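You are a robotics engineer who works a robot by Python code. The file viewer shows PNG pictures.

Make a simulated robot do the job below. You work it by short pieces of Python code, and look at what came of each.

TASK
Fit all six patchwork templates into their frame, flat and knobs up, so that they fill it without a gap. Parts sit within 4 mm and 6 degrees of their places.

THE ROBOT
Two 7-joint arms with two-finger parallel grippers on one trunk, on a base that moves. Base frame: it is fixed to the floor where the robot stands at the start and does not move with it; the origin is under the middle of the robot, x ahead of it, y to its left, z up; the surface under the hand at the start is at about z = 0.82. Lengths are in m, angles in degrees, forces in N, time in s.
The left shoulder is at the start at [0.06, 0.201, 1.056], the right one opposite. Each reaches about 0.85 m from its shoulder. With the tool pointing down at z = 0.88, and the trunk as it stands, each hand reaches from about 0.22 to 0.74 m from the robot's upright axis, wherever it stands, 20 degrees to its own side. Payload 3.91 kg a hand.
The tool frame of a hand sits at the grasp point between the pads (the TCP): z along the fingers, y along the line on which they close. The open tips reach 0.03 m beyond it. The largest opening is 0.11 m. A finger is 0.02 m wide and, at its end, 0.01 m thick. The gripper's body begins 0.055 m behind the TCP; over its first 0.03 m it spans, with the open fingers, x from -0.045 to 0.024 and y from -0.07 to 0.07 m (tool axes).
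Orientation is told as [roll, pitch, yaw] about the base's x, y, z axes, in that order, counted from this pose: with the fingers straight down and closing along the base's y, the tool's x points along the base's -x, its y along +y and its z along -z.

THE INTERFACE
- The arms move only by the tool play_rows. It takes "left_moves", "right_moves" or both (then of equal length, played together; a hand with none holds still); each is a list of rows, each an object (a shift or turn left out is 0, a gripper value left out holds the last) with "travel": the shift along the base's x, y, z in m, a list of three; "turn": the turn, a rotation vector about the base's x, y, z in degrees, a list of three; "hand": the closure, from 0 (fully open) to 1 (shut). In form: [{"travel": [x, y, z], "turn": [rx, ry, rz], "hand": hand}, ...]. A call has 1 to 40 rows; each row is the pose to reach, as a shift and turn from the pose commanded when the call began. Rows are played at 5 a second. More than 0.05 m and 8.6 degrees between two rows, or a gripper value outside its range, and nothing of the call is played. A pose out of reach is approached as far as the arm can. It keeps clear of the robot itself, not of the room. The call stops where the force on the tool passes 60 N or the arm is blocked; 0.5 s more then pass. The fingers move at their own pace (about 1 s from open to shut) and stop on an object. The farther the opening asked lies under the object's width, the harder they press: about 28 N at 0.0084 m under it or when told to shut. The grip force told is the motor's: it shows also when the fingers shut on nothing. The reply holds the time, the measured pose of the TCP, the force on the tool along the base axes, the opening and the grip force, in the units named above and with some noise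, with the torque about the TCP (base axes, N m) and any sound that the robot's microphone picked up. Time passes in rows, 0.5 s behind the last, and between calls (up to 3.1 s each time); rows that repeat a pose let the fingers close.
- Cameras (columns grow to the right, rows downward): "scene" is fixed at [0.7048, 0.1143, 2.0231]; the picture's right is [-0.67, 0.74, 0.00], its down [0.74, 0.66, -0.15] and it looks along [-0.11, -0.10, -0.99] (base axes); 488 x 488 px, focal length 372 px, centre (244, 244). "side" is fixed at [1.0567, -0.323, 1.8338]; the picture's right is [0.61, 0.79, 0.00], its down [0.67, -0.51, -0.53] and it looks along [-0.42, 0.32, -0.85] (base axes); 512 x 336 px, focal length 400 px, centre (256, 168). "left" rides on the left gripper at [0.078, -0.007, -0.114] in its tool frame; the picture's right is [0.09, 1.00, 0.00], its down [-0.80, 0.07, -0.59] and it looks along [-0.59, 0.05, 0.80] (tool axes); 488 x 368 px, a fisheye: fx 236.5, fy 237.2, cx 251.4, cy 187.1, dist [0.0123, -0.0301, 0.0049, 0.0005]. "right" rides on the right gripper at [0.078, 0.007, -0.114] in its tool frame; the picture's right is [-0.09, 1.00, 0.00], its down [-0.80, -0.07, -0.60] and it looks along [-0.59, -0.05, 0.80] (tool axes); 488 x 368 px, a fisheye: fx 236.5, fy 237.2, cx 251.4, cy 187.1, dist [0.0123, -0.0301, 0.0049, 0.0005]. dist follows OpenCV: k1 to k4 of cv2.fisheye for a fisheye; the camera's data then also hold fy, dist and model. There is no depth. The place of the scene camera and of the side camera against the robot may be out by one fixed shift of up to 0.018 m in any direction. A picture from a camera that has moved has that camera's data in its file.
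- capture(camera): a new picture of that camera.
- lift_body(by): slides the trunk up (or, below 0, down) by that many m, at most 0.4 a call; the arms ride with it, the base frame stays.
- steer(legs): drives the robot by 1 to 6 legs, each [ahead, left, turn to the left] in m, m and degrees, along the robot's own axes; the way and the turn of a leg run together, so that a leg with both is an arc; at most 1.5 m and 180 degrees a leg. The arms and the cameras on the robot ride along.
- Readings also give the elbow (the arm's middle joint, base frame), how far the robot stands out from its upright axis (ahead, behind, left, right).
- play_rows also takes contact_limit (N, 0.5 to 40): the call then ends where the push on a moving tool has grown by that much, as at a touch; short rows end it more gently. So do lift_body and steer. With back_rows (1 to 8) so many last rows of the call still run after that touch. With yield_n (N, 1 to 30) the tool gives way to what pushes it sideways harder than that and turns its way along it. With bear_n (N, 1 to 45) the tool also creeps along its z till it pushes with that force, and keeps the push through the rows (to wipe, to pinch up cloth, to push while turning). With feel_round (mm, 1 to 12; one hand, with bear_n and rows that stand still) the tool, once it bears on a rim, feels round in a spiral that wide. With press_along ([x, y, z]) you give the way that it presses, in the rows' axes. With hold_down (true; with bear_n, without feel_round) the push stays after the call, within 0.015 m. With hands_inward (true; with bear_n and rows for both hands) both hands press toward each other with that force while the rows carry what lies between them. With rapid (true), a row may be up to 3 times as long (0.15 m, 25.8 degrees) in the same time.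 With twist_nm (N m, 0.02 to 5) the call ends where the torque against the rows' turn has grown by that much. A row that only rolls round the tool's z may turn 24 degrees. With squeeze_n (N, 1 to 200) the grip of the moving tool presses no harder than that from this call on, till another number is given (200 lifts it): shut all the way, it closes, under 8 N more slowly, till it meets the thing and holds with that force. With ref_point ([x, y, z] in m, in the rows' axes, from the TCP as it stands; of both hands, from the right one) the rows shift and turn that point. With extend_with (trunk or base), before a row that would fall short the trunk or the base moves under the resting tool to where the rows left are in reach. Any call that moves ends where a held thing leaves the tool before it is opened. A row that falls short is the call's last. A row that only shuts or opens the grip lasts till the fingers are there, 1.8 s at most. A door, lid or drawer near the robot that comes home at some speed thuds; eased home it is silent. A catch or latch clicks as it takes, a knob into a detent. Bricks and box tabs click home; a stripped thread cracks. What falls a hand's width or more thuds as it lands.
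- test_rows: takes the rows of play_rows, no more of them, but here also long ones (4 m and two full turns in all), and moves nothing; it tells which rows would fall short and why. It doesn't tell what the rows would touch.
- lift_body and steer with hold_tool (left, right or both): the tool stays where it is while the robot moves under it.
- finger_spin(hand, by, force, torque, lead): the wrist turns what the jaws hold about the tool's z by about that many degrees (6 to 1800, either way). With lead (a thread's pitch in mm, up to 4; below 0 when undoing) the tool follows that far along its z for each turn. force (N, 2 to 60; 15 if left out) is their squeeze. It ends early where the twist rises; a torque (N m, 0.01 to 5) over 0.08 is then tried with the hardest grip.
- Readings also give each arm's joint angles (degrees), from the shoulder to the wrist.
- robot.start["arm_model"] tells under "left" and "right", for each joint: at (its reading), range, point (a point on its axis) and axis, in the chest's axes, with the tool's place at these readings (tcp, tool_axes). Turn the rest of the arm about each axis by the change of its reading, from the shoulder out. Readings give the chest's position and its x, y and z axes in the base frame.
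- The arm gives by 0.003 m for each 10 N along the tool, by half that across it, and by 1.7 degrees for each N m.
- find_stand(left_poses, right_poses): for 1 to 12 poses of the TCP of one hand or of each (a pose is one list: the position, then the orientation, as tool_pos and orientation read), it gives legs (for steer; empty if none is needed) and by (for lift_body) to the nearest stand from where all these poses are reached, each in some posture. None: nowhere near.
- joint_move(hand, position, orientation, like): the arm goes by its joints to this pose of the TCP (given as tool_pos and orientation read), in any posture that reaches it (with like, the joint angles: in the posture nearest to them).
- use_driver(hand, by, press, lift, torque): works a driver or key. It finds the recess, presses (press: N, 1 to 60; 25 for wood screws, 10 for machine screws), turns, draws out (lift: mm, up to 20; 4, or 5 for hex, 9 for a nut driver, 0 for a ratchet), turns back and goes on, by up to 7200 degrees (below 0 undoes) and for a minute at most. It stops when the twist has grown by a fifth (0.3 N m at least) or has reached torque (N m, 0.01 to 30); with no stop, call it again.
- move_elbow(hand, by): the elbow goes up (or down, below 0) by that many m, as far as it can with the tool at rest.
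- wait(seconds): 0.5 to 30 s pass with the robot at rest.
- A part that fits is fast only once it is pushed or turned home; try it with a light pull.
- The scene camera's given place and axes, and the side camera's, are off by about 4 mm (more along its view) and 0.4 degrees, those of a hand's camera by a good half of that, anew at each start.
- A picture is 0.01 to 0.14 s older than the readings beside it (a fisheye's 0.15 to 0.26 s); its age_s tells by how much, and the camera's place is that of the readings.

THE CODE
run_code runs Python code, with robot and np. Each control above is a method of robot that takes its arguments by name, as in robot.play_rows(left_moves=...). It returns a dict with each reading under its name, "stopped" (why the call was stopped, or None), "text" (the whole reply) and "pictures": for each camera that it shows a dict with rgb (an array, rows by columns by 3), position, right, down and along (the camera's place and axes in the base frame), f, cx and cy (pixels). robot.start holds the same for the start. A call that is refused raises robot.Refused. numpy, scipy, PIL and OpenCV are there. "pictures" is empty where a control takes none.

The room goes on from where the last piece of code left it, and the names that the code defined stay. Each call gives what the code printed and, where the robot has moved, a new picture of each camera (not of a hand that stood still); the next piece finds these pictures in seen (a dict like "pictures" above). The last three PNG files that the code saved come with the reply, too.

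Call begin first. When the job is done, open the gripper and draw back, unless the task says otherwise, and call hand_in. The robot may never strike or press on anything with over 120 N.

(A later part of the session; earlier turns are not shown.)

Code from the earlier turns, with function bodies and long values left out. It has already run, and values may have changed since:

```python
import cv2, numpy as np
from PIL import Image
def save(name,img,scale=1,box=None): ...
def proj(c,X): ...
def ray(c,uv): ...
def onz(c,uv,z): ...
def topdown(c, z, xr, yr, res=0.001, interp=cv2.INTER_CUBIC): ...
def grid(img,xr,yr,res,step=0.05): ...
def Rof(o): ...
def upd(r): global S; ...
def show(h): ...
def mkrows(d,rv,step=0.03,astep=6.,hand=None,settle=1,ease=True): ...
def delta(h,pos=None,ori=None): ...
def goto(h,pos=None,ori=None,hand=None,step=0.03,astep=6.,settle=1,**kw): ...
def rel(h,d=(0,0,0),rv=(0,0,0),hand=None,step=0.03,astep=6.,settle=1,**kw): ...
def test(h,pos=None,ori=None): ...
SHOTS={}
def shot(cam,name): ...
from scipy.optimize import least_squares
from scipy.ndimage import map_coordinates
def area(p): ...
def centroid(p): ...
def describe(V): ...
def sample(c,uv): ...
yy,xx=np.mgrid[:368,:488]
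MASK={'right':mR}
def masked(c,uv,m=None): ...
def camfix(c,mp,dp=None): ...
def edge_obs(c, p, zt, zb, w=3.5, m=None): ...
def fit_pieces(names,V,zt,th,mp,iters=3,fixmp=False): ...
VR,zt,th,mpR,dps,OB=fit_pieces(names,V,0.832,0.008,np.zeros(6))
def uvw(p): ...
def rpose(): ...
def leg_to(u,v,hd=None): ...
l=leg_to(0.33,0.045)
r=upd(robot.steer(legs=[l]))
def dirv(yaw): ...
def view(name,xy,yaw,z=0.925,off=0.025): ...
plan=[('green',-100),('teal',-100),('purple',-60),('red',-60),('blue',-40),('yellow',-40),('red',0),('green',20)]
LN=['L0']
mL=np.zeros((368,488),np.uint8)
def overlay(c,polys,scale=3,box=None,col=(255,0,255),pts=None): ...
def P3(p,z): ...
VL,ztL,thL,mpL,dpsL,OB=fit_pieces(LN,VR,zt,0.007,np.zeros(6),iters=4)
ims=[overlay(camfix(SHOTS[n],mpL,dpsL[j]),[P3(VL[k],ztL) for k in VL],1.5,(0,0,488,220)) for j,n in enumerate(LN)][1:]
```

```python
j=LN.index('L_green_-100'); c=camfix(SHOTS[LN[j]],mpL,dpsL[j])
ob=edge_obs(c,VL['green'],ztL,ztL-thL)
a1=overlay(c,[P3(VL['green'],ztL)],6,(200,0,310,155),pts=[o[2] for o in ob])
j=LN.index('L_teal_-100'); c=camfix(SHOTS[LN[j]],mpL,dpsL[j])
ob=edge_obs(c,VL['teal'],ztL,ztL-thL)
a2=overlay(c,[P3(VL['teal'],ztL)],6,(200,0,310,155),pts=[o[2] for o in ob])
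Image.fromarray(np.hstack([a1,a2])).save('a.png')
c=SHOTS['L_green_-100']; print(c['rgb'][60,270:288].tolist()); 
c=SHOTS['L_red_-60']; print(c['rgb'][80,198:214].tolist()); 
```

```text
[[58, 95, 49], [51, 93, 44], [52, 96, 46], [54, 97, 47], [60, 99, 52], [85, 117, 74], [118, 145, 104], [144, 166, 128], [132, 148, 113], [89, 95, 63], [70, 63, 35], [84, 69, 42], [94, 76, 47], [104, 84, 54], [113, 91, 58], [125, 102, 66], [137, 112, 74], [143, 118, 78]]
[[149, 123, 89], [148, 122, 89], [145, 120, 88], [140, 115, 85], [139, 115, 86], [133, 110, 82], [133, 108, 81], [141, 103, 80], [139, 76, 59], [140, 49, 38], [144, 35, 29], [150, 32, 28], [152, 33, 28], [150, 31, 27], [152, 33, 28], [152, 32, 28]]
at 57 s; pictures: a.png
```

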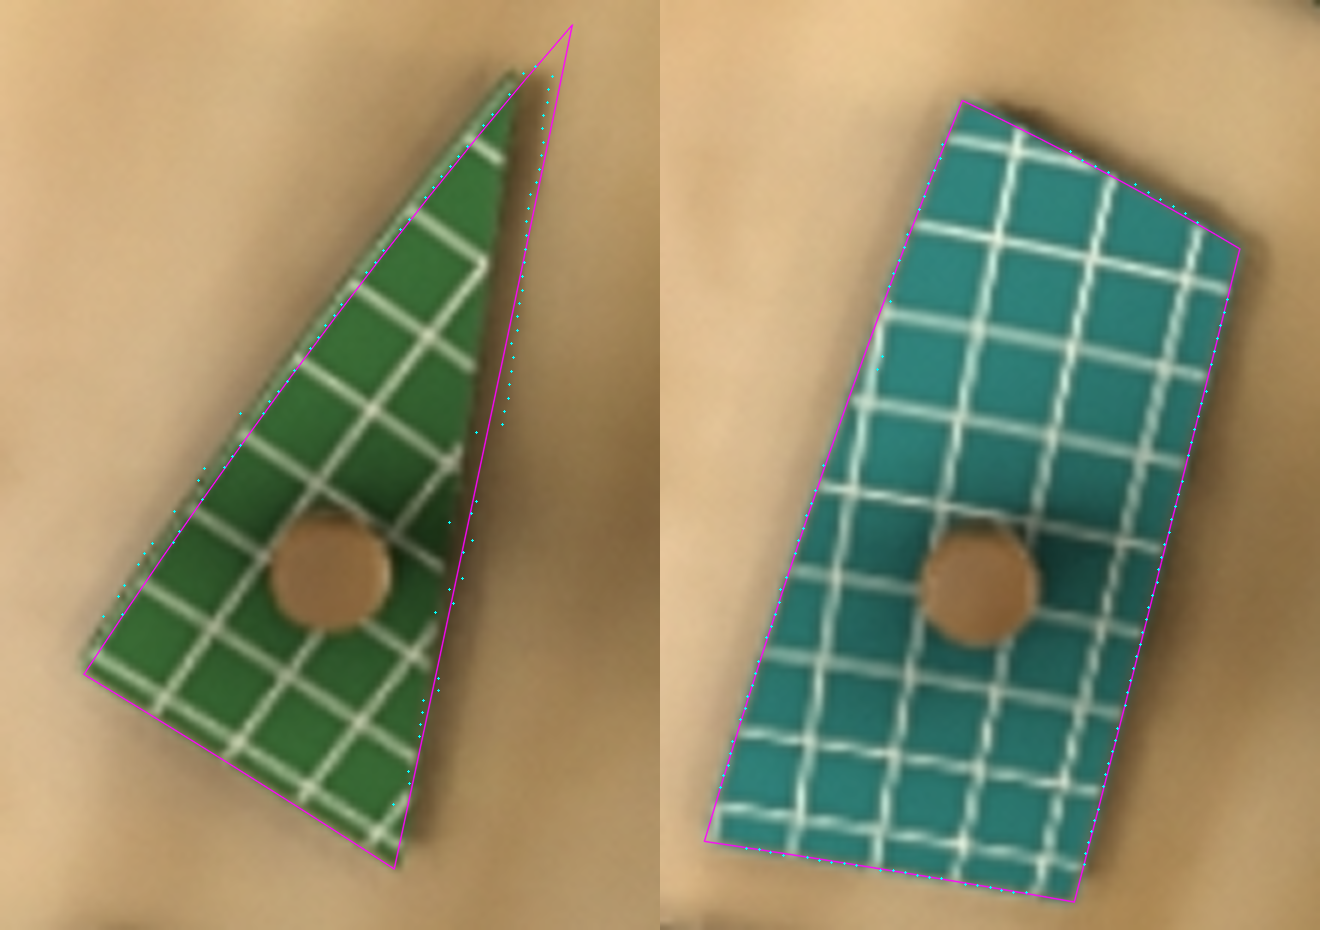

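```python
COL={'green':(52,100,46),'teal':(45,125,118),'red':(150,32,28),'yellow':(230,190,45),'blue':(40,65,130),'purple':(85,50,110)}
def disc(n,b):
    # linear colour measure that is zero on the ground colour b at any brightness
    b=np.asarray(b,float)
    if n in('green','teal'): w=np.array([-b[1]/b[0],1,0])
    elif n in('blue','purple'): w=np.array([-b[2]/b[0],0,1])
    elif n=='red': w=np.array([1,-b[0]/b[1],0])
    else: w=np.array([b[2]/b[0],0,-1])
    return w
def edge_obs2(c,n,p,zt,zb,w=3.5,m=None,maxwall=0.7,ds=0.0015,skip=0.005):
    out=[]; cp=np.asarray(c['position']); im=c['rgb'].astype(np.float32); t=np.arange(-w,w+.01,0.25)
    for i in range(len(p)):
        A,B=p[i],p[(i+1)%len(p)]; L=np.linalg.norm(B-A); e=(B-A)/L; nn=np.array([e[1],-e[0]])
        s=np.arange(skip,L-skip,ds); X=P3(A+s[:,None]*e,zt)
        u0=proj(c,X); tg=proj(c,X+np.r_[e*1e-3,0])-u0; tg/=np.linalg.norm(tg,axis=1)[:,None]
        nv=np.c_[tg[:,1],-tg[:,0]]; nv*=np.sign(((proj(c,X+np.r_[nn*1e-3,0])-u0)*nv).sum(1))[:,None]
        wall=((proj(c,X+[0,0,zb-zt])-u0)*nv).sum(1)
        uv=u0[:,None]+t[None,:,None]*nv[:,None]
        bad=masked(c,uv,m).any(1)|(wall>maxwall)
        col=np.stack([map_coordinates(im[...,k],[uv[...,1],uv[...,0]],order=1,mode='nearest') for k in range(3)],-1)
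        for k in np.where(~bad)[0]:
            b=col[k,-4:].mean(0)+1e-3; ww=disc(n,b); D=col[k]@ww
            g=-np.gradient(D); q=np.argmax(g)
            if q<4 or q>len(t)-5: continue
            lo=max(q-8,0); hi=min(q+8,len(t)-1); top=D[lo:max(lo+2,q-5)].mean(); bot=D[min(q+6,hi-1):hi+1].mean()
            if top-bot<15 or abs(bot)>0.35*top: continue
            if n in('red','yellow') and D[:q-3].min()<0.7*top: continue
            f=(D[lo:hi+1]-bot)/(top-bot)
            cr=np.where((f[:-1]>=0.5)&(f[1:]<0.5))[0]
            if len(cr)!=1: continue
            a=cr[0]; tt=t[lo+a]+0.25*(f[a]-0.5)/(f[a]-f[a+1])
            out.append((i,False,u0[k]+nv[k]*tt))
    return out
def fit_pieces2(names,V,zt,th,mp,iters=3,w0=5):
    V={k:v.copy() for k,v in V.items()}; dps=np.zeros((len(names),6)); keys=list(V); nm_=len(mp)
    for it in range(iters):
        OB=[]
        for j,nm in enumerate(names):
            c=camfix(SHOTS[nm],mp,dps[j])
            for n in keys:
                cc=np.r_[centroid(V[n]),zt]; d=cc-c['position']
                if np.hypot(d[0],d[1])/-d[2]>1.1: continue
                ob=edge_obs2(c,n,V[n],zt,zt-th,w=w0 if it==0 else 3.5)
                if len(ob)>10: OB.append((j,n,np.array([o[0] for o in ob]),np.array([o[1] for o in ob]),np.array([o[2] for o in ob])))
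        def unpack(x):
            k=0; W={}
            for n in keys: m=V[n].size; W[n]=x[k:k+m].reshape(-1,2); k+=m
            return W,x[k],x[k+1:k+1+nm_],x[k+1+nm_:].reshape(-1,6)
        def res(x):
            W,z,m,d=unpack(x); cs=[camfix(SHOTS[nm],m,d[j]) for j,nm in enumerate(names)]; R=[]
            for j,n,ei,fb,uv in OB:
                X=onz(cs[j],uv,z); p=W[n]; A=p[ei]; e=np.roll(p,-1,0)[ei]-A; e/=np.linalg.norm(e,axis=1)[:,None]
                dist=np.linalg.norm(X-cs[j]['position'],axis=1)
                R.append(((X[:,0]-A[:,0])*e[:,1]-(X[:,1]-A[:,1])*e[:,0])/(dist/236)/0.3)
            R.append(m[:6]/np.r_[[0.002]*3,[0.004]*3]*3); R.append((d/np.r_[[0.0002]*3,[0.0007]*3]).ravel()*3)
            return np.concatenate(R)
        nobs=sum(len(o[2]) for o in OB)
        def rho(z):
            o=np.stack([2*(np.sqrt(1+z)-1),(1+z)**-.5,-.5*(1+z)**-1.5]); o[0,nobs:]=z[nobs:]; o[1,nobs:]=1; o[2,nobs:]=0; return o
        x0=np.concatenate([V[n].ravel() for n in keys]+[[zt],mp,dps.ravel()])
        s=least_squares(res,x0,loss=rho,x_scale=1e-3,max_nfev=15)
        V,zt,mp,dps=unpack(s.x)
        print(it,'n',nobs,'med px',np.median(abs(s.fun[:nobs]))*0.3,'zt',zt,'mp',(mp[:3]*1000).round(2),np.degrees(mp[3:6]).round(2))
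    print(np.c_[(dps[:,:3]*1000).round(2),np.degrees(dps[:,3:]).round(2)])
    return V,zt,mp,dps,OB
V1=dict(VL); V1['green']=VR['green']+[0.001,0.002]
VL,ztL,mpL,dpsL,OB=fit_pieces2(LN,V1,ztL,0.007,mpL,iters=3)
describe(VL)
j=LN.index('L_green_-100'); c=camfix(SHOTS[LN[j]],mpL,dpsL[j])
a1=overlay(c,[P3(VL['green'],ztL)],6,(200,0,310,155),pts=[o[2] for o in edge_obs2(c,'green',VL['green'],ztL,ztL-.007)])
j=LN.index('L_teal_-100'); c=camfix(SHOTS[LN[j]],mpL,dpsL[j])
a2=overlay(c,[P3(VL['teal'],ztL)],6,(200,0,310,155),pts=[o[2] for o in edge_obs2(c,'teal',VL['teal'],ztL,ztL-.007)])
Image.fromarray(np.hstack([a1,a2])).save('a.png')
```

```text
0 n 2918 med px 0.14978739045375336 zt 0.8347178013811666 mp [0.95 1.01 0.35] [ 0.02  0.15 -0.16]
1 n 3013 med px 0.14749921811008052 zt 0.8347023613356832 mp [0.98 1.02 0.37] [ 0.03  0.15 -0.17]
2 n 3032 med px 0.15027254973853596 zt 0.8347092951413415 mp [1.   1.   0.37] [ 0.02  0.15 -0.17]
[[ 0.24 -0.34  0.07 -0.08 -0.04  0.01]
 [-0.05  0.38 -0.24  0.07  0.02  0.02]
 [ 0.3  -0.07 -0.1   0.   -0.03  0.01]
 [-0.23 -0.21  0.15 -0.03  0.04  0.01]
 [-0.26  0.1   0.1   0.02  0.03 -0.07]
 [-0.1  -0.05  0.15 -0.02  0.02 -0.02]
 [-0.14  0.01 -0.01  0.    0.02  0.  ]
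 [ 0.46 -0.09  0.19 -0.03 -0.07  0.05]
 [-0.23  0.26 -0.31  0.08  0.07 -0.02]]
teal L [121.2  60.8 106.7  43.3] ang [ 82.2  80.5  90.3 107. ] area 5838 c [ 0.3943 -0.3026]
green L [ 60.3 125.3 109.8] ang [90.  61.2 28.8] area 3312 c [ 0.4447 -0.1692]
yellow L [117.8  70.9  96.1  39.1] ang [ 81.9  73.   89.4 115.7] area 5692 c [ 0.5008 -0.0207]
blue L [85.5 42.6 55.  53.1] ang [ 70.5  71.2 119.1  99.3] area 3164 c [ 0.6357 -0.0547]
red L [28.6 86.  67.6 74.2 87.2] ang [124.9 108.9 109.3  97.6  99.3] area 7697 c [ 0.5792 -0.2018]
purple L [ 67.2  54.9 128.1  83.3] ang [ 89.6 151.2  55.1  64.1] area 5684 c [ 0.5379 -0.3442]
side 0.1771652577910778
at 57 s; pictures: a.png
```

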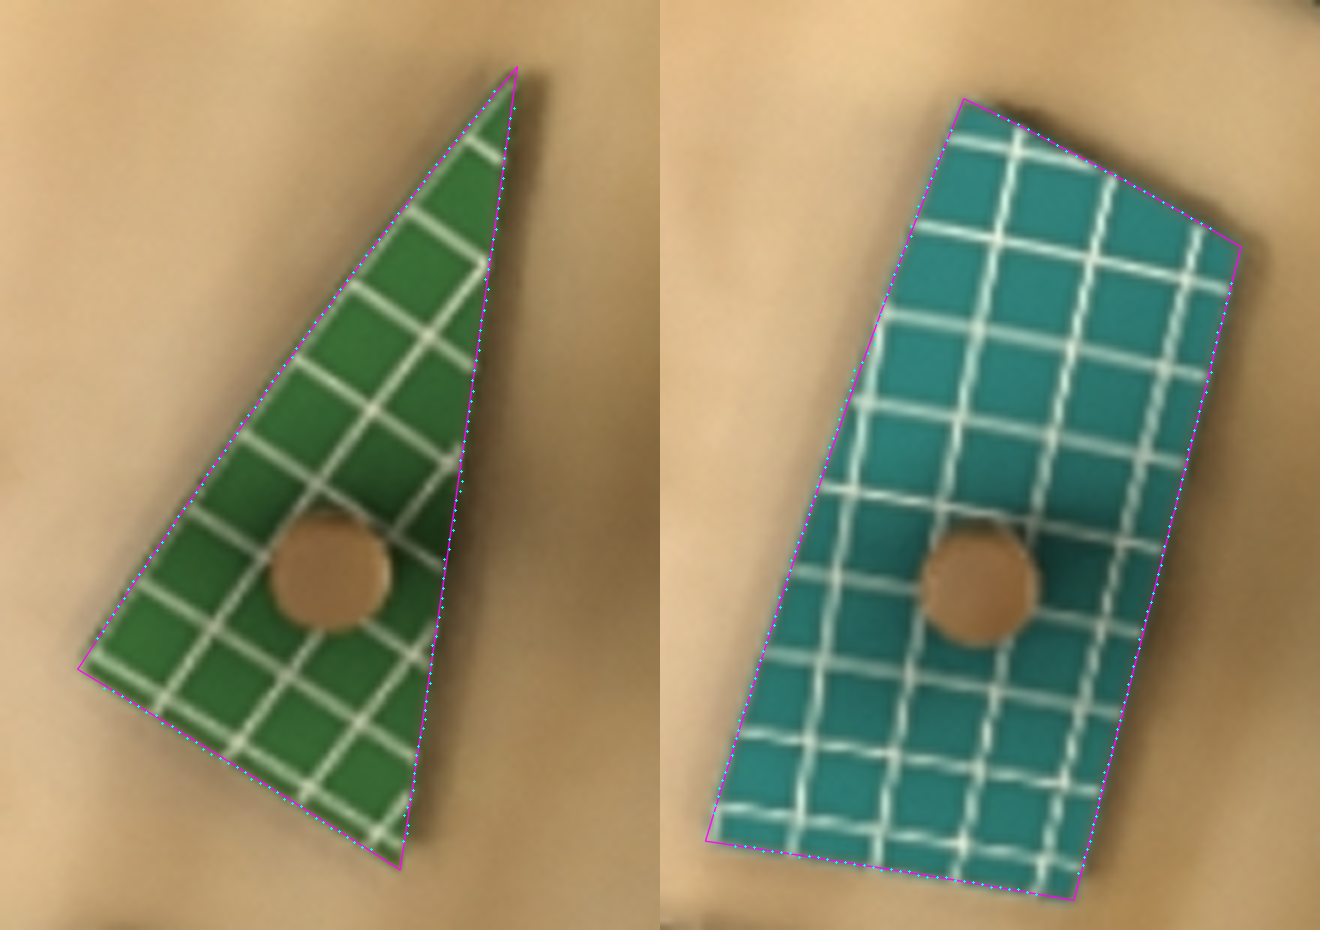

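```python
def circ(xy,r,z,n=16):
    a=np.linspace(0,2*np.pi,n,endpoint=False); return np.c_[xy[0]+r*np.cos(a),xy[1]+r*np.sin(a),np.full(n,z)]
tiles=[]
for nm,n in [('L_red_-60','red'),('L_green_-100','red'),('L_blue_-40','red'),('L_red_0','purple'),('L_green_20','purple'),('L_teal_-100','purple'),('L_red_-60','teal'),('L_yellow_-40','green'),('L_red_-60','blue'),('L_red_0','yellow'),('L_yellow_-40','yellow'),('L_green_20','green')]:
    j=LN.index(nm); c=camfix(SHOTS[nm],mpL,dpsL[j]); cc=centroid(VL[n])
    u=proj(c,np.r_[cc,ztL+0.012]).astype(int); u[1]=max(u[1],21)
    tiles.append(overlay(c,[circ(cc,0.0075,ztL),circ(cc,0.0075,ztL+0.022)],8,(u[0]-20,u[1]-20,u[0]+20,u[1]+20)))
Image.fromarray(np.vstack([np.hstack(tiles[i:i+4]) for i in (0,4,8)])).save('a.png')
for p in [(0.62,0.2),(0.85,0.35),(0.90,0.35),(0.95,0.30),(0.95,0.40)]:
    print(p,test('left',[p[0],p[1],0.93],[0,0,10]))
```

```text
(0.62, 0.2) every row is in reach
(0.85, 0.35) every row is in reach
(0.9, 0.35) every row is in reach
(0.95, 0.3) every row is in reach
(0.95, 0.4) left hand would fall short: row 20, 21 (row 20: joint 1 at its end (1 is at the shoulder); short by 0.014 m and 0.0 degrees; no clear posture reaches the last pose from here; it does with the base 0.0 m ahead and 0.1 to the left; it does with the tool turned by [25.0, -17.0, 0.0] degrees about the base axes; with extend_with the robot looks for a place from which the rows are in reach)
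at 57 s; pictures: scene, side, a.png
```

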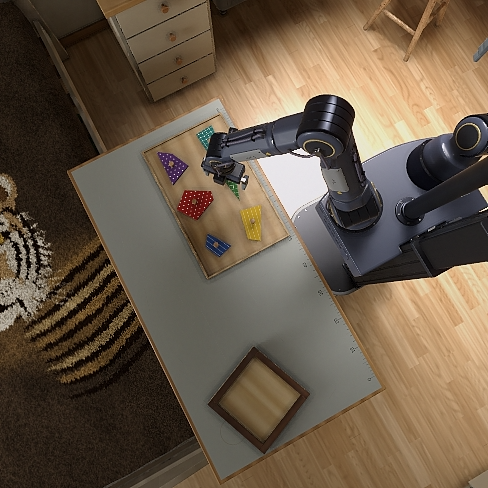

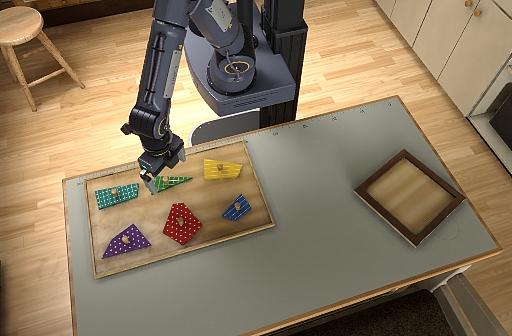

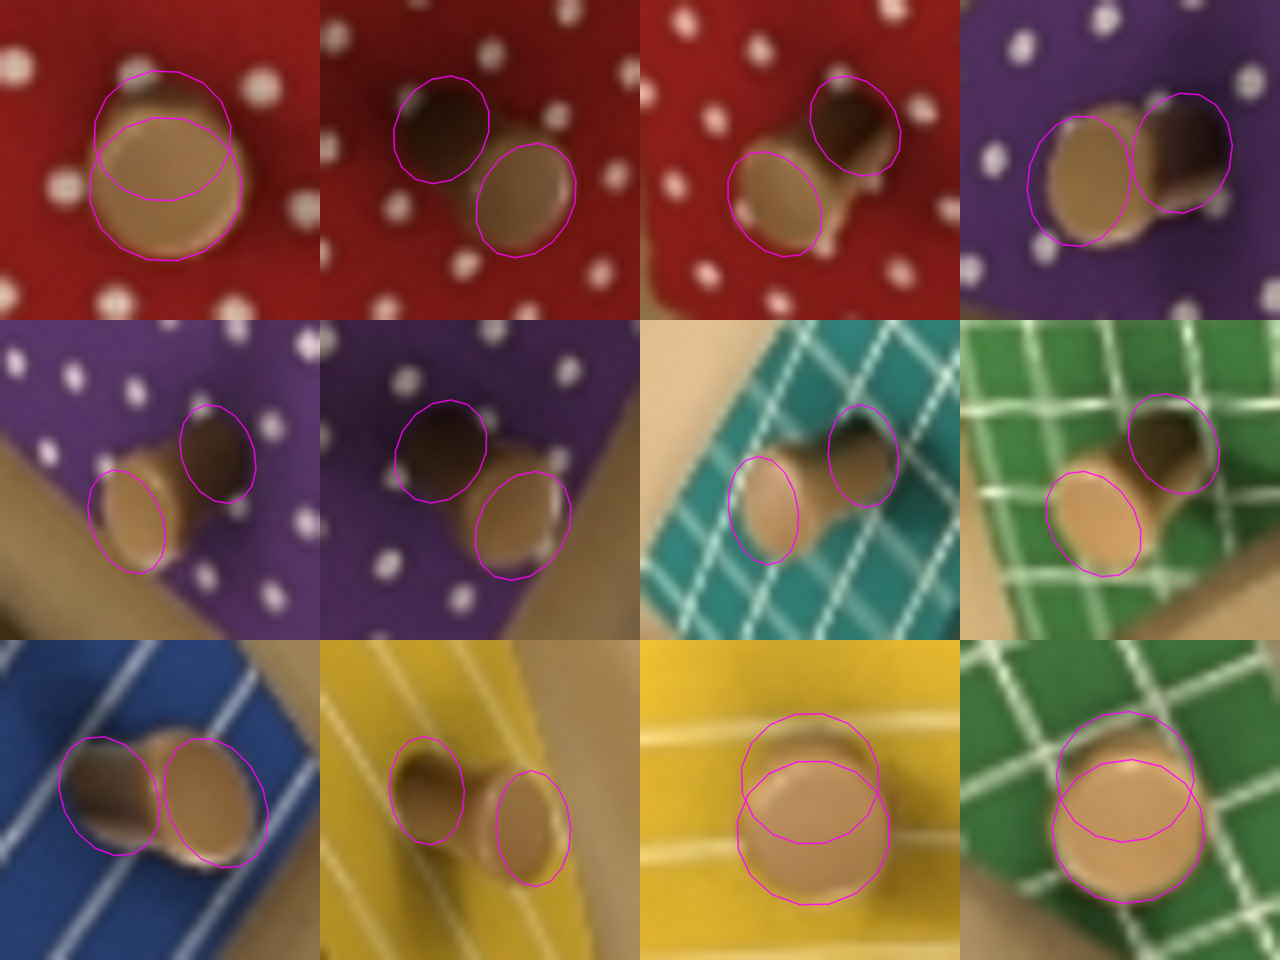

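```python
def drive(u,v=0.045):
    l=leg_to(u,v); l[2]=-109.9-rpose()[2]
    r=upd(robot.steer(legs=[l])); print('drive',r['stopped'],rpose(),uvw(rpose()).round(3)); return r
goto('left',[0.62,-0.05,0.97],[0,0,0])
drive(0.62)
show('left')
FN=[]
for nm,xy,yaw,z in [('F0',(0.90,0.35),0,1.0),('F1',(0.90,0.35),0,0.93),('F2',(0.90,0.35),-50,0.93),('F3',(0.90,0.35),-90,0.92),('F4',(0.87,0.35),50,0.93),('F5',(0.87,0.35),90,0.92)]:
    if view(nm,xy,yaw,z,0.03) is not None: FN.append(nm)
xr=(0.76,1.04); yr=(0.21,0.49)
ims=[grid(topdown(camfix(SHOTS[n],mpL),0.835,xr,yr,0.0006)[:466,:466],xr,yr,0.0006) for n in FN]
while len(ims)<6: ims.append(ims[0]*0)
Image.fromarray(np.vstack([np.hstack(ims[i:i+3]) for i in (0,3)])).save('a.png')
save('b.png',SHOTS['F1']['rgb'][:230],3)
```

```text
drive None [   0.2531    0.568  -109.6   ] [0.62  0.045]
left pos [0.7225, 0.2249, 0.9713] ori [-0.1, -0.2, 0.5] F [0.8, 0.4, -0.4] M [-0.01, -0.01, 0.0] open 0.1101 gf 0.2 q [10.6, 5.3, -63.3, 107.0, -1.4, 51.1, 37.8] stop None t 61.4
left pos [0.9312, 0.3501, 0.9986] ori [-0.1, 0.1, -0.1] F [0.3, -0.1, 0.0] M [0.01, 0.0, 0.02] open 0.1101 gf 0.0 q [67.8, 28.5, -54.6, 69.4, 32.5, 75.1, -9.0] stop None t 64.5
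left pos [0.9295, 0.3503, 0.9296] ori [-0.1, 0.1, -0.1] F [0.1, -0.3, 0.3] M [-0.01, -0.05, -0.01] open 0.1101 gf 0.0 q [69.6, 33.6, -51.2, 74.4, 36.1, 66.3, -11.7] stop None t 66.4
left pos [0.9202, 0.3267, 0.9308] ori [0.1, -0.2, -49.9] F [-0.9, 0.0, -0.3] M [-0.01, -0.01, -0.01] open 0.1101 gf 0.1 q [70.3, 29.9, -42.6, 75.7, 28.2, 63.1, -54.5] stop None t 69.5
left pos [0.8984, 0.32, 0.9199] ori [-0.1, 0.0, -90.0] F [-0.3, 0.0, -0.7] M [0.0, -0.01, -0.02] open 0.1101 gf 0.0 q [72.6, 26.4, -33.9, 81.0, 21.7, 58.0, -90.2] stop None t 72.2
left pos [0.891, 0.3725, 0.9295] ori [0.0, 0.1, 50.1] F [0.6, 1.0, 0.0] M [-0.02, 0.01, 0.01] open 0.1101 gf 0.0 q [60.7, 32.2, -63.5, 85.5, 41.8, 64.3, 30.1] stop None t 78.3
left pos [0.869, 0.3802, 0.921] ori [0.2, 0.1, 89.9] F [-0.5, 0.5, -0.3] M [-0.01, -0.02, -0.01] open 0.1101 gf 0.1 q [55.3, 35.0, -72.2, 91.3, 48.3, 64.4, 63.6] stop None t 81.0
at 81 s; pictures: scene, right, left, side, a.png, b.png
```

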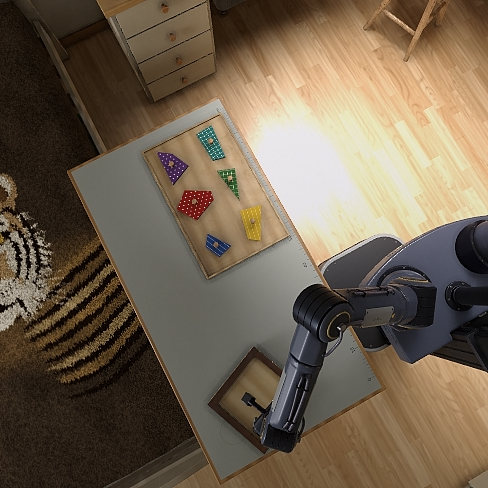

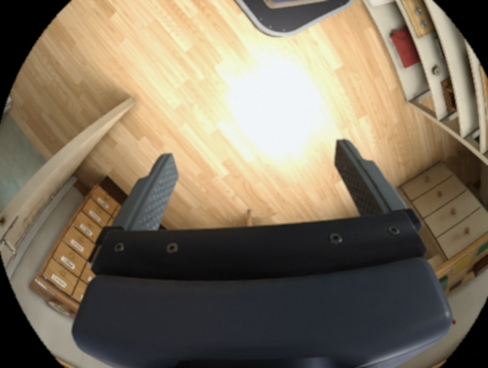

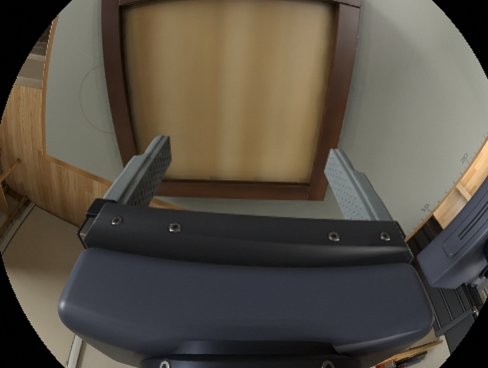

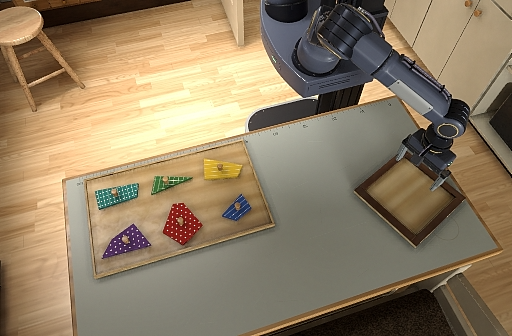

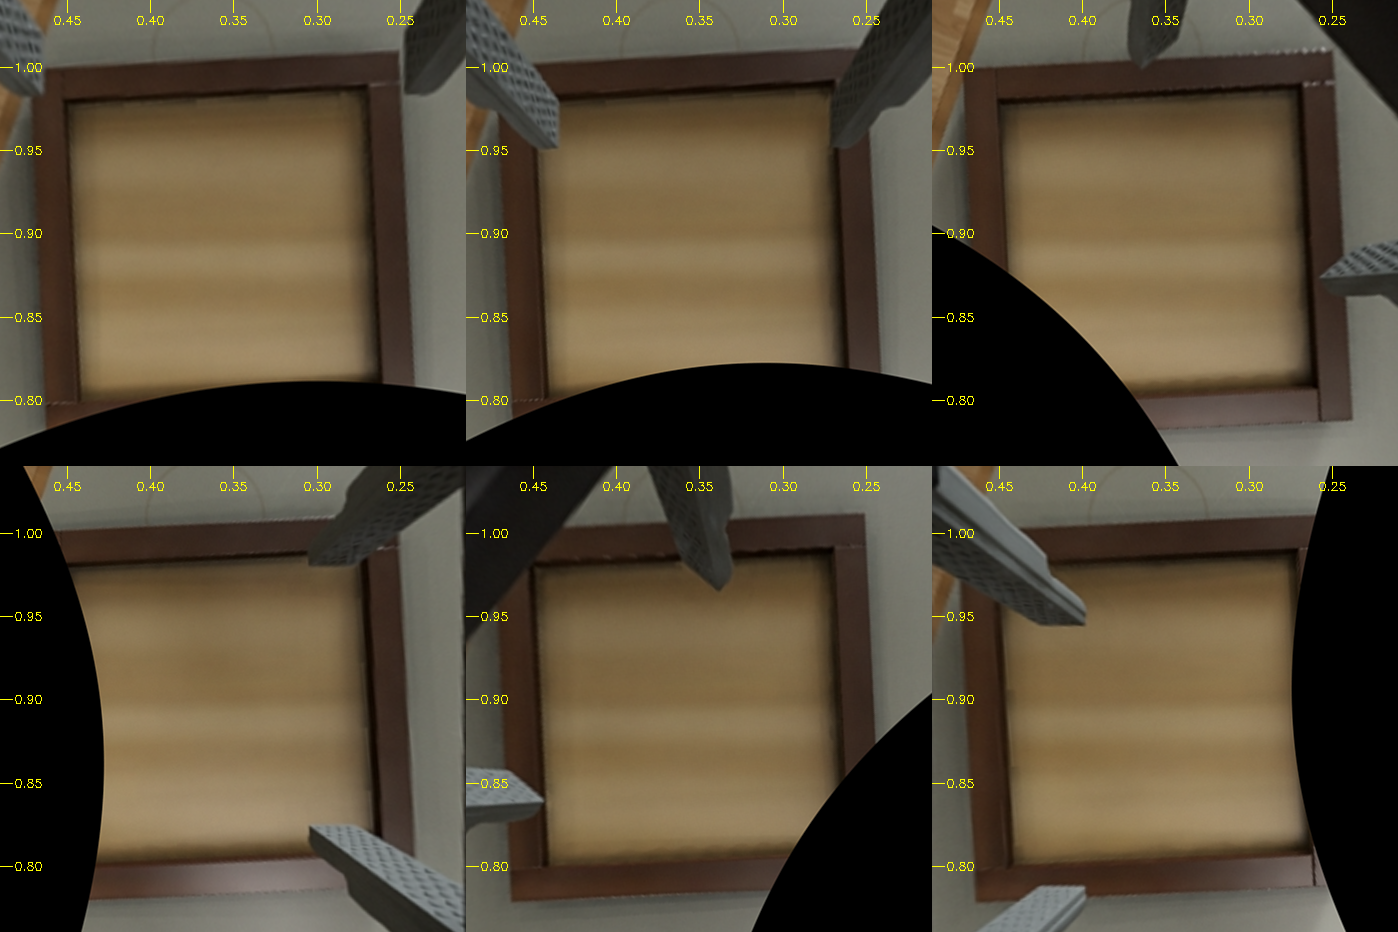

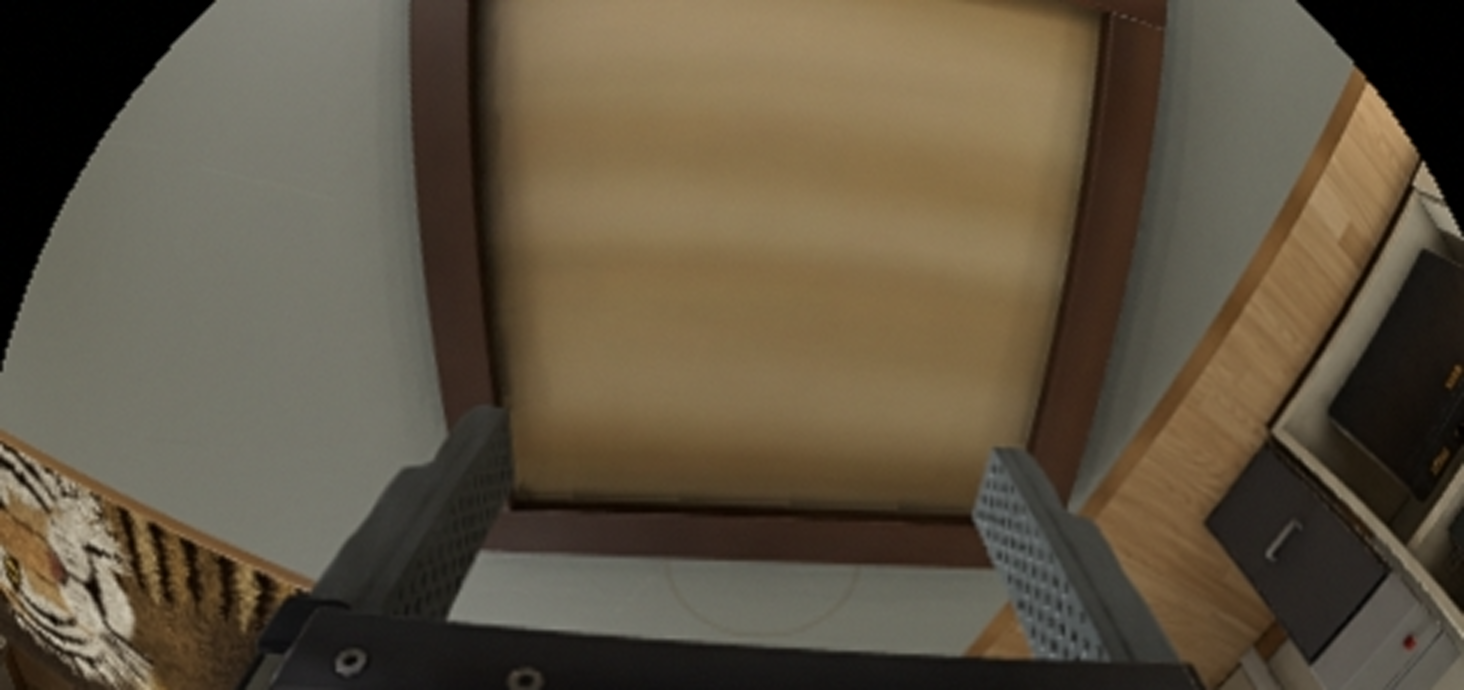

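```python
for nm,xy,yaw,z in [('F6',(0.89,0.315),90,0.92),('F7',(0.855,0.355),0,0.92),('F8',(0.89,0.395),-90,0.92)]:
    if view(nm,xy,yaw,z,0.0) is not None: FN.append(nm)
def rot2(a): return np.array([[np.cos(a),-np.sin(a)],[np.sin(a),np.cos(a)]])
def sq(F,a,b): return (np.array([(-a,-b),(a,-b),(a,b),(-a,b)])@rot2(F[2]).T)+F[:2]
def line_obs(c,A,B,z,kind,w=3.0,m=None,ds=0.003,skip=0.006):
    # A->B with the outward normal on the right. kind: 'out' rail->table, 'insil' floor->rail top, 'intop' wall->rail top,'inbot' floor->wall
    im=c['rgb'].astype(np.float32); t=np.arange(-w,w+.01,0.25)
    L=np.linalg.norm(B-A); e=(B-A)/L; nn=np.array([e[1],-e[0]])
    s=np.arange(skip,L-skip,ds); X=P3(A+s[:,None]*e,z)
    u0=proj(c,X); tg=proj(c,X+np.r_[e*1e-3,0])-u0; tg/=np.linalg.norm(tg,axis=1)[:,None]
    nv=np.c_[tg[:,1],-tg[:,0]]; nv*=np.sign(((proj(c,X+np.r_[nn*1e-3,0])-u0)*nv).sum(1))[:,None]
    uv=u0[:,None]+t[None,:,None]*nv[:,None]; bad=masked(c,uv,m).any(1)
    col=0
    for o in(-1,0,1):
        q=uv+o*tg[:,None]
        col=col+np.stack([map_coordinates(im[...,k],[q[...,1],q[...,0]],order=1,mode='nearest') for k in range(3)],-1)/3
    out=[]
    for k in np.where(~bad)[0]:
        if kind=='out':
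            b=col[k,-4:].mean(0)+1e-3
            if abs(b[0]/b[1]-1)>0.15: continue
            D=-(col[k]@np.array([1,-b[0]/b[1],0])); thr=1.2
        elif kind=='intop': D=col[k,:,0]; thr=2
        elif kind=='insil': D=col[k]@np.array([1,-1.25,0]); thr=1.0
        else: D=-col[k,:,1]; thr=2
        g=np.gradient(D); q=np.argmax(g)
        if q<3 or q>len(t)-4 or g[q]<thr: continue
        ww=np.clip(g-0.5*g[q],0,None); ww[np.abs(t-t[q])>1.6]=0
        out.append(u0[k]+nv[k]*(ww@t/ww.sum()))
    return np.array(out).reshape(-1,2)
def frame_obs(c,F,G,w=3.0,m=None,kinds=('out','insil','intop','inbot')):
    ao,bo,ai,bi,zT,zF=G; cp=np.asarray(c['position']); O=[]
    po,pi=sq(F,ao,bo),sq(F,ai,bi)
    for i in range(4):
        A,B=po[i],po[(i+1)%4]; e=(B-A)/np.linalg.norm(B-A); nn=np.array([e[1],-e[0]])
        if (cp[:2]-A)@nn<0.003 and 'out' in kinds: O.append(('out',i,line_obs(c,A,B,zT,'out',w,m)))
        A,B=pi[i],pi[(i+1)%4]; d=(cp[:2]-A)@nn
        if d>-0.003:
            if 'insil' in kinds: O.append(('insil',i,line_obs(c,A,B,zT,'insil',w,m)))
        elif d<-0.07:
            if 'intop' in kinds: O.append(('intop',i,line_obs(c,A,B,zT,'intop',w,m)))
            if 'inbot' in kinds: O.append(('inbot',i,line_obs(c,A,B,zF,'inbot',w,m)))
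    return [o for o in O if len(o[2])>4]
def frame_res(c,F,G,O):
    ao,bo,ai,bi,zT,zF=G; R=[]
    for kind,i,uv in O:
        X=onz(c,uv,zF if kind=='inbot' else zT); p=sq(F,ao,bo) if kind=='out' else sq(F,ai,bi)
        A,B=p[i],p[(i+1)%4]; e=(B-A)/np.linalg.norm(B-A); dist=np.linalg.norm(X-c['position'],axis=1)
        R.append(((X[:,0]-A[0])*e[1]-(X[:,1]-A[1])*e[0])/(dist/236))
    return R
F=np.array([0.894,0.3565,np.radians(2.8)]); G=np.array([0.1115,0.1115,0.0915,0.0915,0.835,0.827]); dF=np.zeros((len(FN),6))
for it in range(4):
    OO=[frame_obs(camfix(SHOTS[n],mpL,dF[j]),F,G,4 if it<2 else 3) for j,n in enumerate(FN)]
    nobs=sum(len(o[2]) for O in OO for o in O)
    def res(x):
        d=x[9:].reshape(-1,6); R=[]
        for j,n in enumerate(FN): R+=frame_res(camfix(SHOTS[n],mpL,d[j]),x[:3],x[3:9],OO[j])
        return np.r_[np.concatenate(R)/0.3,(d/np.r_[[0.0003]*3,[0.001]*3]).ravel()*3]
    def rho(z):
        o=np.stack([2*(np.sqrt(1+z)-1),(1+z)**-.5,-.5*(1+z)**-1.5]); o[0,nobs:]=z[nobs:]; o[1,nobs:]=1; o[2,nobs:]=0; return o
    s=least_squares(res,np.r_[F,G,dF.ravel()],loss=rho,x_scale=1e-3,max_nfev=15)
    F,G,dF=s.x[:3],s.x[3:9],s.x[9:].reshape(-1,6)
    print(nobs,np.median(abs(s.fun[:nobs]))*0.3,F[:2].round(4),np.degrees(F[2]).round(2),G.round(4))
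print(np.c_[(dF[:,:3]*1000).round(2),np.degrees(dF[:,3:]).round(2)])
for j,n in enumerate(FN):
    R=frame_res(camfix(SHOTS[n],mpL,dF[j]),F,G,OO[j])
    print(n,[(o[0],o[1],len(r),round(float(np.median(r)),2)) for o,r in zip(OO[j],R)])
ims=[overlay(camfix(SHOTS[n],mpL,dF[FN.index(n)]),[P3(sq(F,G[0],G[1]),G[4]),P3(sq(F,G[2],G[3]),G[4])],3,(20,0,470,215)) for n in ('F1','F7')]
Image.fromarray(np.vstack(ims)).save('a.png')
```

```text
left pos [0.8902, 0.3158, 0.9199] ori [0.2, 0.0, 89.8] F [0.2, 0.3, -0.6] M [0.0, 0.01, 0.03] open 0.1101 gf 0.1 q [51.6, 39.6, -72.4, 82.9, 49.4, 68.2, 73.2] stop None t 82.9
left pos [0.8564, 0.354, 0.9196] ori [0.1, -0.2, 0.2] F [-0.5, -0.4, -0.1] M [0.0, 0.04, 0.05] open 0.1101 gf 0.0 q [57.4, 24.8, -56.1, 94.0, 32.6, 55.2, -12.8] stop None t 87.2
left pos [0.8871, 0.3956, 0.9211] ori [-0.3, 0.0, -89.8] F [-0.3, 0.8, -0.4] M [0.0, 0.0, 0.02] open 0.1101 gf 0.1 q [80.5, 23.7, -34.5, 87.1, 24.4, 56.2, -101.6] stop None t 91.7
2546 0.17519059462540726 [0.8944 0.3567] 2.79 [0.1105 0.1103 0.0912 0.0911 0.8371 0.8299]
2453 0.1696989625284769 [0.8944 0.3567] 2.8 [0.1105 0.1104 0.0912 0.0912 0.837  0.8299]
2466 0.1652901629578288 [0.8944 0.3567] 2.8 [0.1105 0.1104 0.0912 0.0912 0.837  0.8299]
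2467 0.16407688388253702 [0.8944 0.3567] 2.8 [0.1105 0.1104 0.0912 0.0912 0.837  0.8299]
[[ 0.37  0.09  0.35  0.02 -0.09  0.02]
 [-0.52  0.36  0.37  0.06  0.08  0.01]
 [ 0.47  0.7   0.05  0.13 -0.1  -0.03]
 [-0.22 -0.4   0.2  -0.06  0.03 -0.01]
 [-0.25  0.07 -0.08  0.    0.04  0.03]
 [-0.05 -0.38 -0.   -0.08  0.03  0.01]
 [-0.17 -0.42  0.01 -0.05  0.03  0.03]
 [ 0.46  0.34 -0.63  0.04 -0.02  0.03]
 [-0.09 -0.37 -0.27 -0.04  0.02 -0.03]]
F0 [('out', 0, 38, -0.09), ('intop', 0, 56, 0.29), ('inbot', 0, 45, -0.52), ('out', 1, 43, -0.08), ('intop', 1, 57, 0.06), ('inbot', 1, 57, -0.15), ('out', 2, 62, 0.02), ('intop', 2, 26, 0.02), ('inbot', 2, 57, -0.05)]
F1 [('out', 0, 28, -0.14), ('intop', 0, 41, 0.16), ('inbot', 0, 24, -0.69), ('out', 1, 21, -0.04), ('intop', 1, 53, 0.05), ('inbot', 1, 53, 0.11), ('out', 2, 53, 0.01), ('intop', 2, 39, -0.46), ('inbot', 2, 47, 0.02)]
F2 [('out', 0, 26, -0.06), ('intop', 0, 52, 0.28), ('inbot', 0, 53, -0.07), ('out', 1, 28, -0.08), ('intop', 1, 57, -0.15), ('inbot', 1, 57, 0.03), ('out', 2, 28, 0.01), ('out', 3, 5, -0.15)]
F3 [('out', 0, 21, -0.2), ('intop', 0, 52, 0.1), ('inbot', 0, 52, -0.11), ('out', 1, 30, 0.1), ('intop', 1, 45, -0.09), ('inbot', 1, 46, 0.04), ('out', 3, 22, -0.16), ('intop', 3, 29, 0.64), ('inbot', 3, 29, -0.25)]
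F4 [('out', 0, 19, 0.03), ('out', 1, 15, 0.17), ('intop', 1, 37, -0.1), ('inbot', 1, 39, 0.08), ('out', 2, 35, 0.01), ('intop', 2, 33, -0.43), ('inbot', 2, 46, 0.19), ('out', 3, 47, -0.04)]
F5 [('out', 1, 54, 0.19), ('intop', 1, 46, -0.18), ('inbot', 1, 39, -0.11), ('out', 2, 59, 0.1), ('intop', 2, 34, -0.4), ('inbot', 2, 48, 0.13), ('out', 3, 37, -0.23)]
F6 [('insil', 0, 19, -0.28), ('out', 1, 16, 0.14), ('intop', 1, 19, -0.05), ('inbot', 1, 21, -0.08), ('out', 3, 23, -0.08), ('inbot', 3, 25, -0.04)]
F7 [('out', 0, 18, 0.18), ('intop', 0, 24, 0.6), ('inbot', 0, 24, -0.06), ('out', 2, 29, 0.13), ('intop', 2, 12, -0.23), ('inbot', 2, 30, 0.16), ('insil', 3, 22, 0.32)]
F8 [('out', 1, 23, 0.08), ('intop', 1, 24, 0.01), ('inbot', 1, 27, 0.09), ('insil', 2, 45, 0.08), ('out', 3, 8, 0.1), ('intop', 3, 21, 0.41), ('inbot', 3, 17, -0.18)]
at 92 s; pictures: scene, left, side, a.png
```

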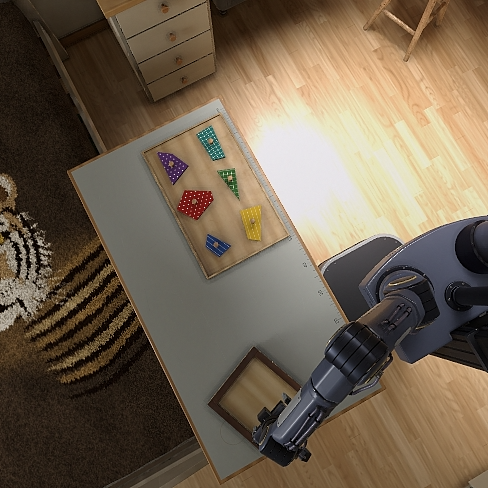

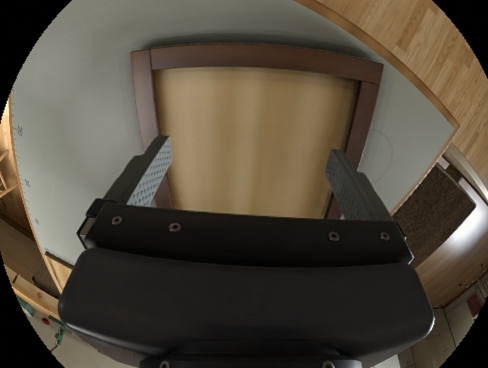

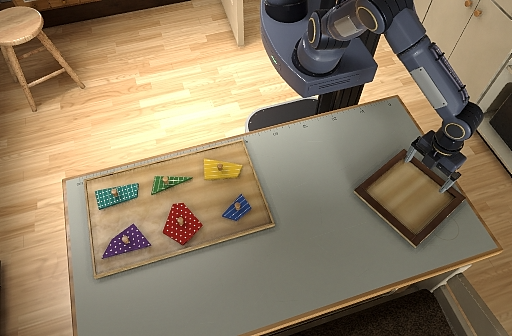

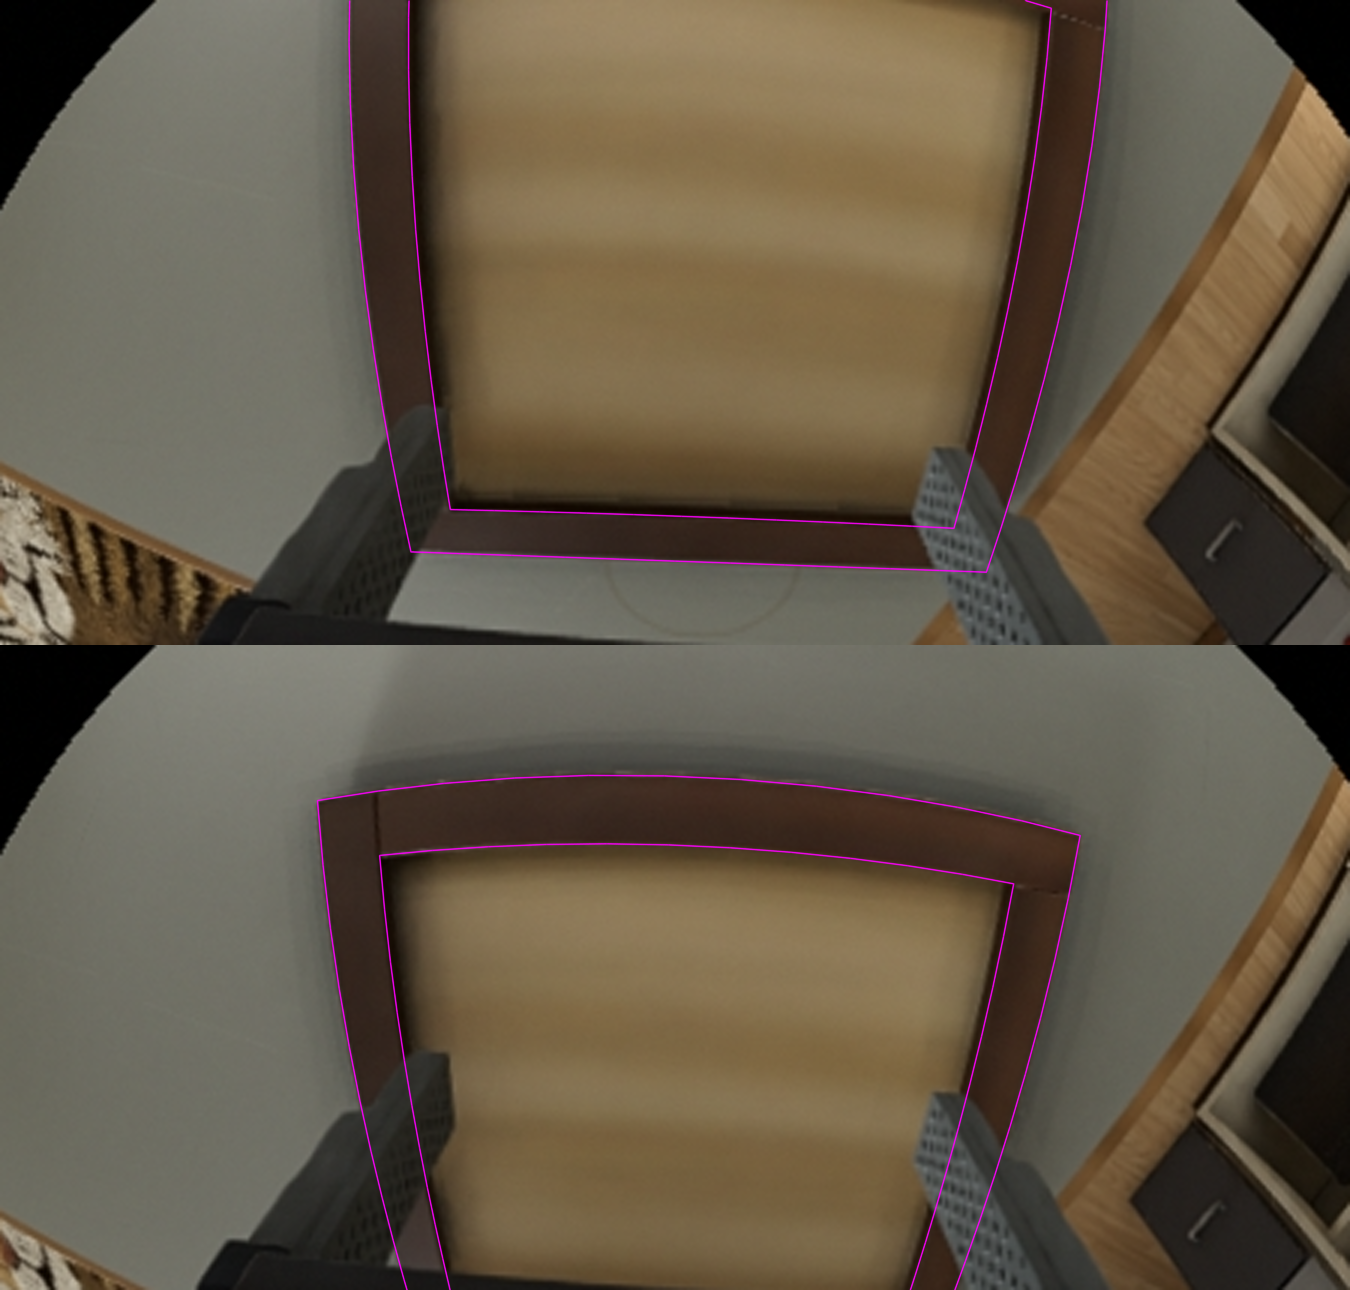

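```python
SH={n:VL[n]-centroid(VL[n]) for n in VL}   # shapes about the knob, oriented as on the tray
h=G[2]
def place(n,q): return SH[n]@rot2(q[2]).T+q[:2]
def edir(p,i): e=p[(i+1)%len(p)]-p[i]; return np.arctan2(e[1],e[0])
def init(n,i,ang,vi,pos):
    a=np.radians(ang)-edir(SH[n],i); return np.r_[np.array(pos)/1000-0.0895-rot2(a)@SH[n][vi],a]
Q={'teal':init('teal',2,0,2,(0,0)),'yellow':init('yellow',2,90,2,(179,0)),'purple':init('purple',0,180,0,(179,179)),
   'green':init('green',0,270,0,(0,179)),'blue':init('blue',2,270,3,(0,62)),'red':init('red',2,-9.5,2,(53,53.6))}
walls=[('teal',2,0),('yellow',1,0),('yellow',2,1),('purple',3,1),('purple',0,2),('green',2,2),('green',0,3),('blue',2,3),('teal',1,3)]
pairs=[('teal',3,'yellow',0),('red',3,'yellow',0),('yellow',3,'purple',2),('red',4,'purple',2),('purple',1,'green',1),('red',0,'green',1),('blue',1,'green',1),('red',1,'blue',0),('blue',3,'teal',0),('red',2,'teal',0)]
def sd(p,i,X):
    A=p[i]; e=p[(i+1)%len(p)]-A; e/=np.linalg.norm(e); return (X[:,0]-A[0])*e[1]-(X[:,1]-A[1])*e[0]
def gaps(Pp):
    W=sq(np.zeros(3),h,h)
    gw=np.array([-sd(W,k,Pp[n][[i,(i+1)%len(Pp[n])]]) for n,i,k in walls])
    gp=np.array([sd(Pp[m],k,Pp[n][[i,(i+1)%len(Pp[n])]]) for n,i,m,k in pairs])
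    return gw,gp
keys=list(Q)
def res(x):
    gw,gp=gaps({n:place(n,x[3*i:3*i+3]) for i,n in enumerate(keys)})
    return np.r_[(gw-x[-2]).ravel(),(gp-x[-1]).ravel(),0.3*(x[-1]-x[-2])]*1000
s=least_squares(res,np.r_[np.concatenate([Q[n] for n in keys]),0.001,0.001])
Q={n:s.x[3*i:3*i+3] for i,n in enumerate(keys)}
gw,gp=gaps({n:place(n,Q[n]) for n in keys})
print(s.x[-2:]*1000)
for a,b in zip(walls,gw): print(a,(b*1000).round(2))
for a,b in zip(pairs,gp): print(a,(b*1000).round(2))
img=np.full((800,800,3),255,np.uint8)
def px(p): return np.round(np.c_[400-p[:,1]*4000,400-p[:,0]*4000]).astype(np.int32)
cv2.polylines(img,[px(sq(np.zeros(3),h,h))],True,(0,0,0),1)
for n in keys:
    cv2.fillPoly(img,[px(place(n,Q[n]))],COL[n]); cv2.circle(img,tuple(px(Q[n][None,:2])[0].tolist()),32,(220,180,130),-1)
    print(n,(Q[n][:2]*1000).round(1),'turn needed for k=0..3',[round((np.degrees(Q[n][2]+F[2])+90*k+180)%360-180) for k in range(4)])
Image.fromarray(img).save('a.png')
```

```text
[1.54973531 1.33524403]
('teal', 2, 0) [1.64 1.43]
('yellow', 1, 0) [1.63 1.28]
('yellow', 2, 1) [1.6  2.15]
('purple', 3, 1) [1.45 1.22]
('purple', 0, 2) [1.16 1.46]
('green', 2, 2) [1.58 1.78]
('green', 0, 3) [1.57 1.67]
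('blue', 2, 3) [1.57 1.42]
('teal', 1, 3) [1.54 1.75]
('teal', 3, 'yellow', 0) [1.36 1.5 ]
('red', 3, 'yellow', 0) [1.29 1.71]
('yellow', 3, 'purple', 2) [0.9  1.39]
('red', 4, 'purple', 2) [1.28 1.03]
('purple', 1, 'green', 1) [1.15 1.31]
('red', 0, 'green', 1) [1.62 1.58]
('blue', 1, 'green', 1) [1.32 1.33]
('red', 1, 'blue', 0) [1.35 1.2 ]
('blue', 3, 'teal', 0) [1.36 1.27]
('red', 2, 'teal', 0) [1.39 1.35]
teal [-36.3 -63.3] turn needed for k=0..3 [-72, 18, 108, -162]
yellow [ 61.  -42.7] turn needed for k=0..3 [34, 124, -146, -56]
purple [48.  57.6] turn needed for k=0..3 [-93, -3, 87, 177]
green [-53.   69.4] turn needed for k=0..3 [-48, 42, 132, -138]
blue [-65.5   1.7] turn needed for k=0..3 [177, -93, -3, 87]
red [-2.5  6.1] turn needed for k=0..3 [-28, 62, 152, -118]
at 92 s; pictures: a.png
```

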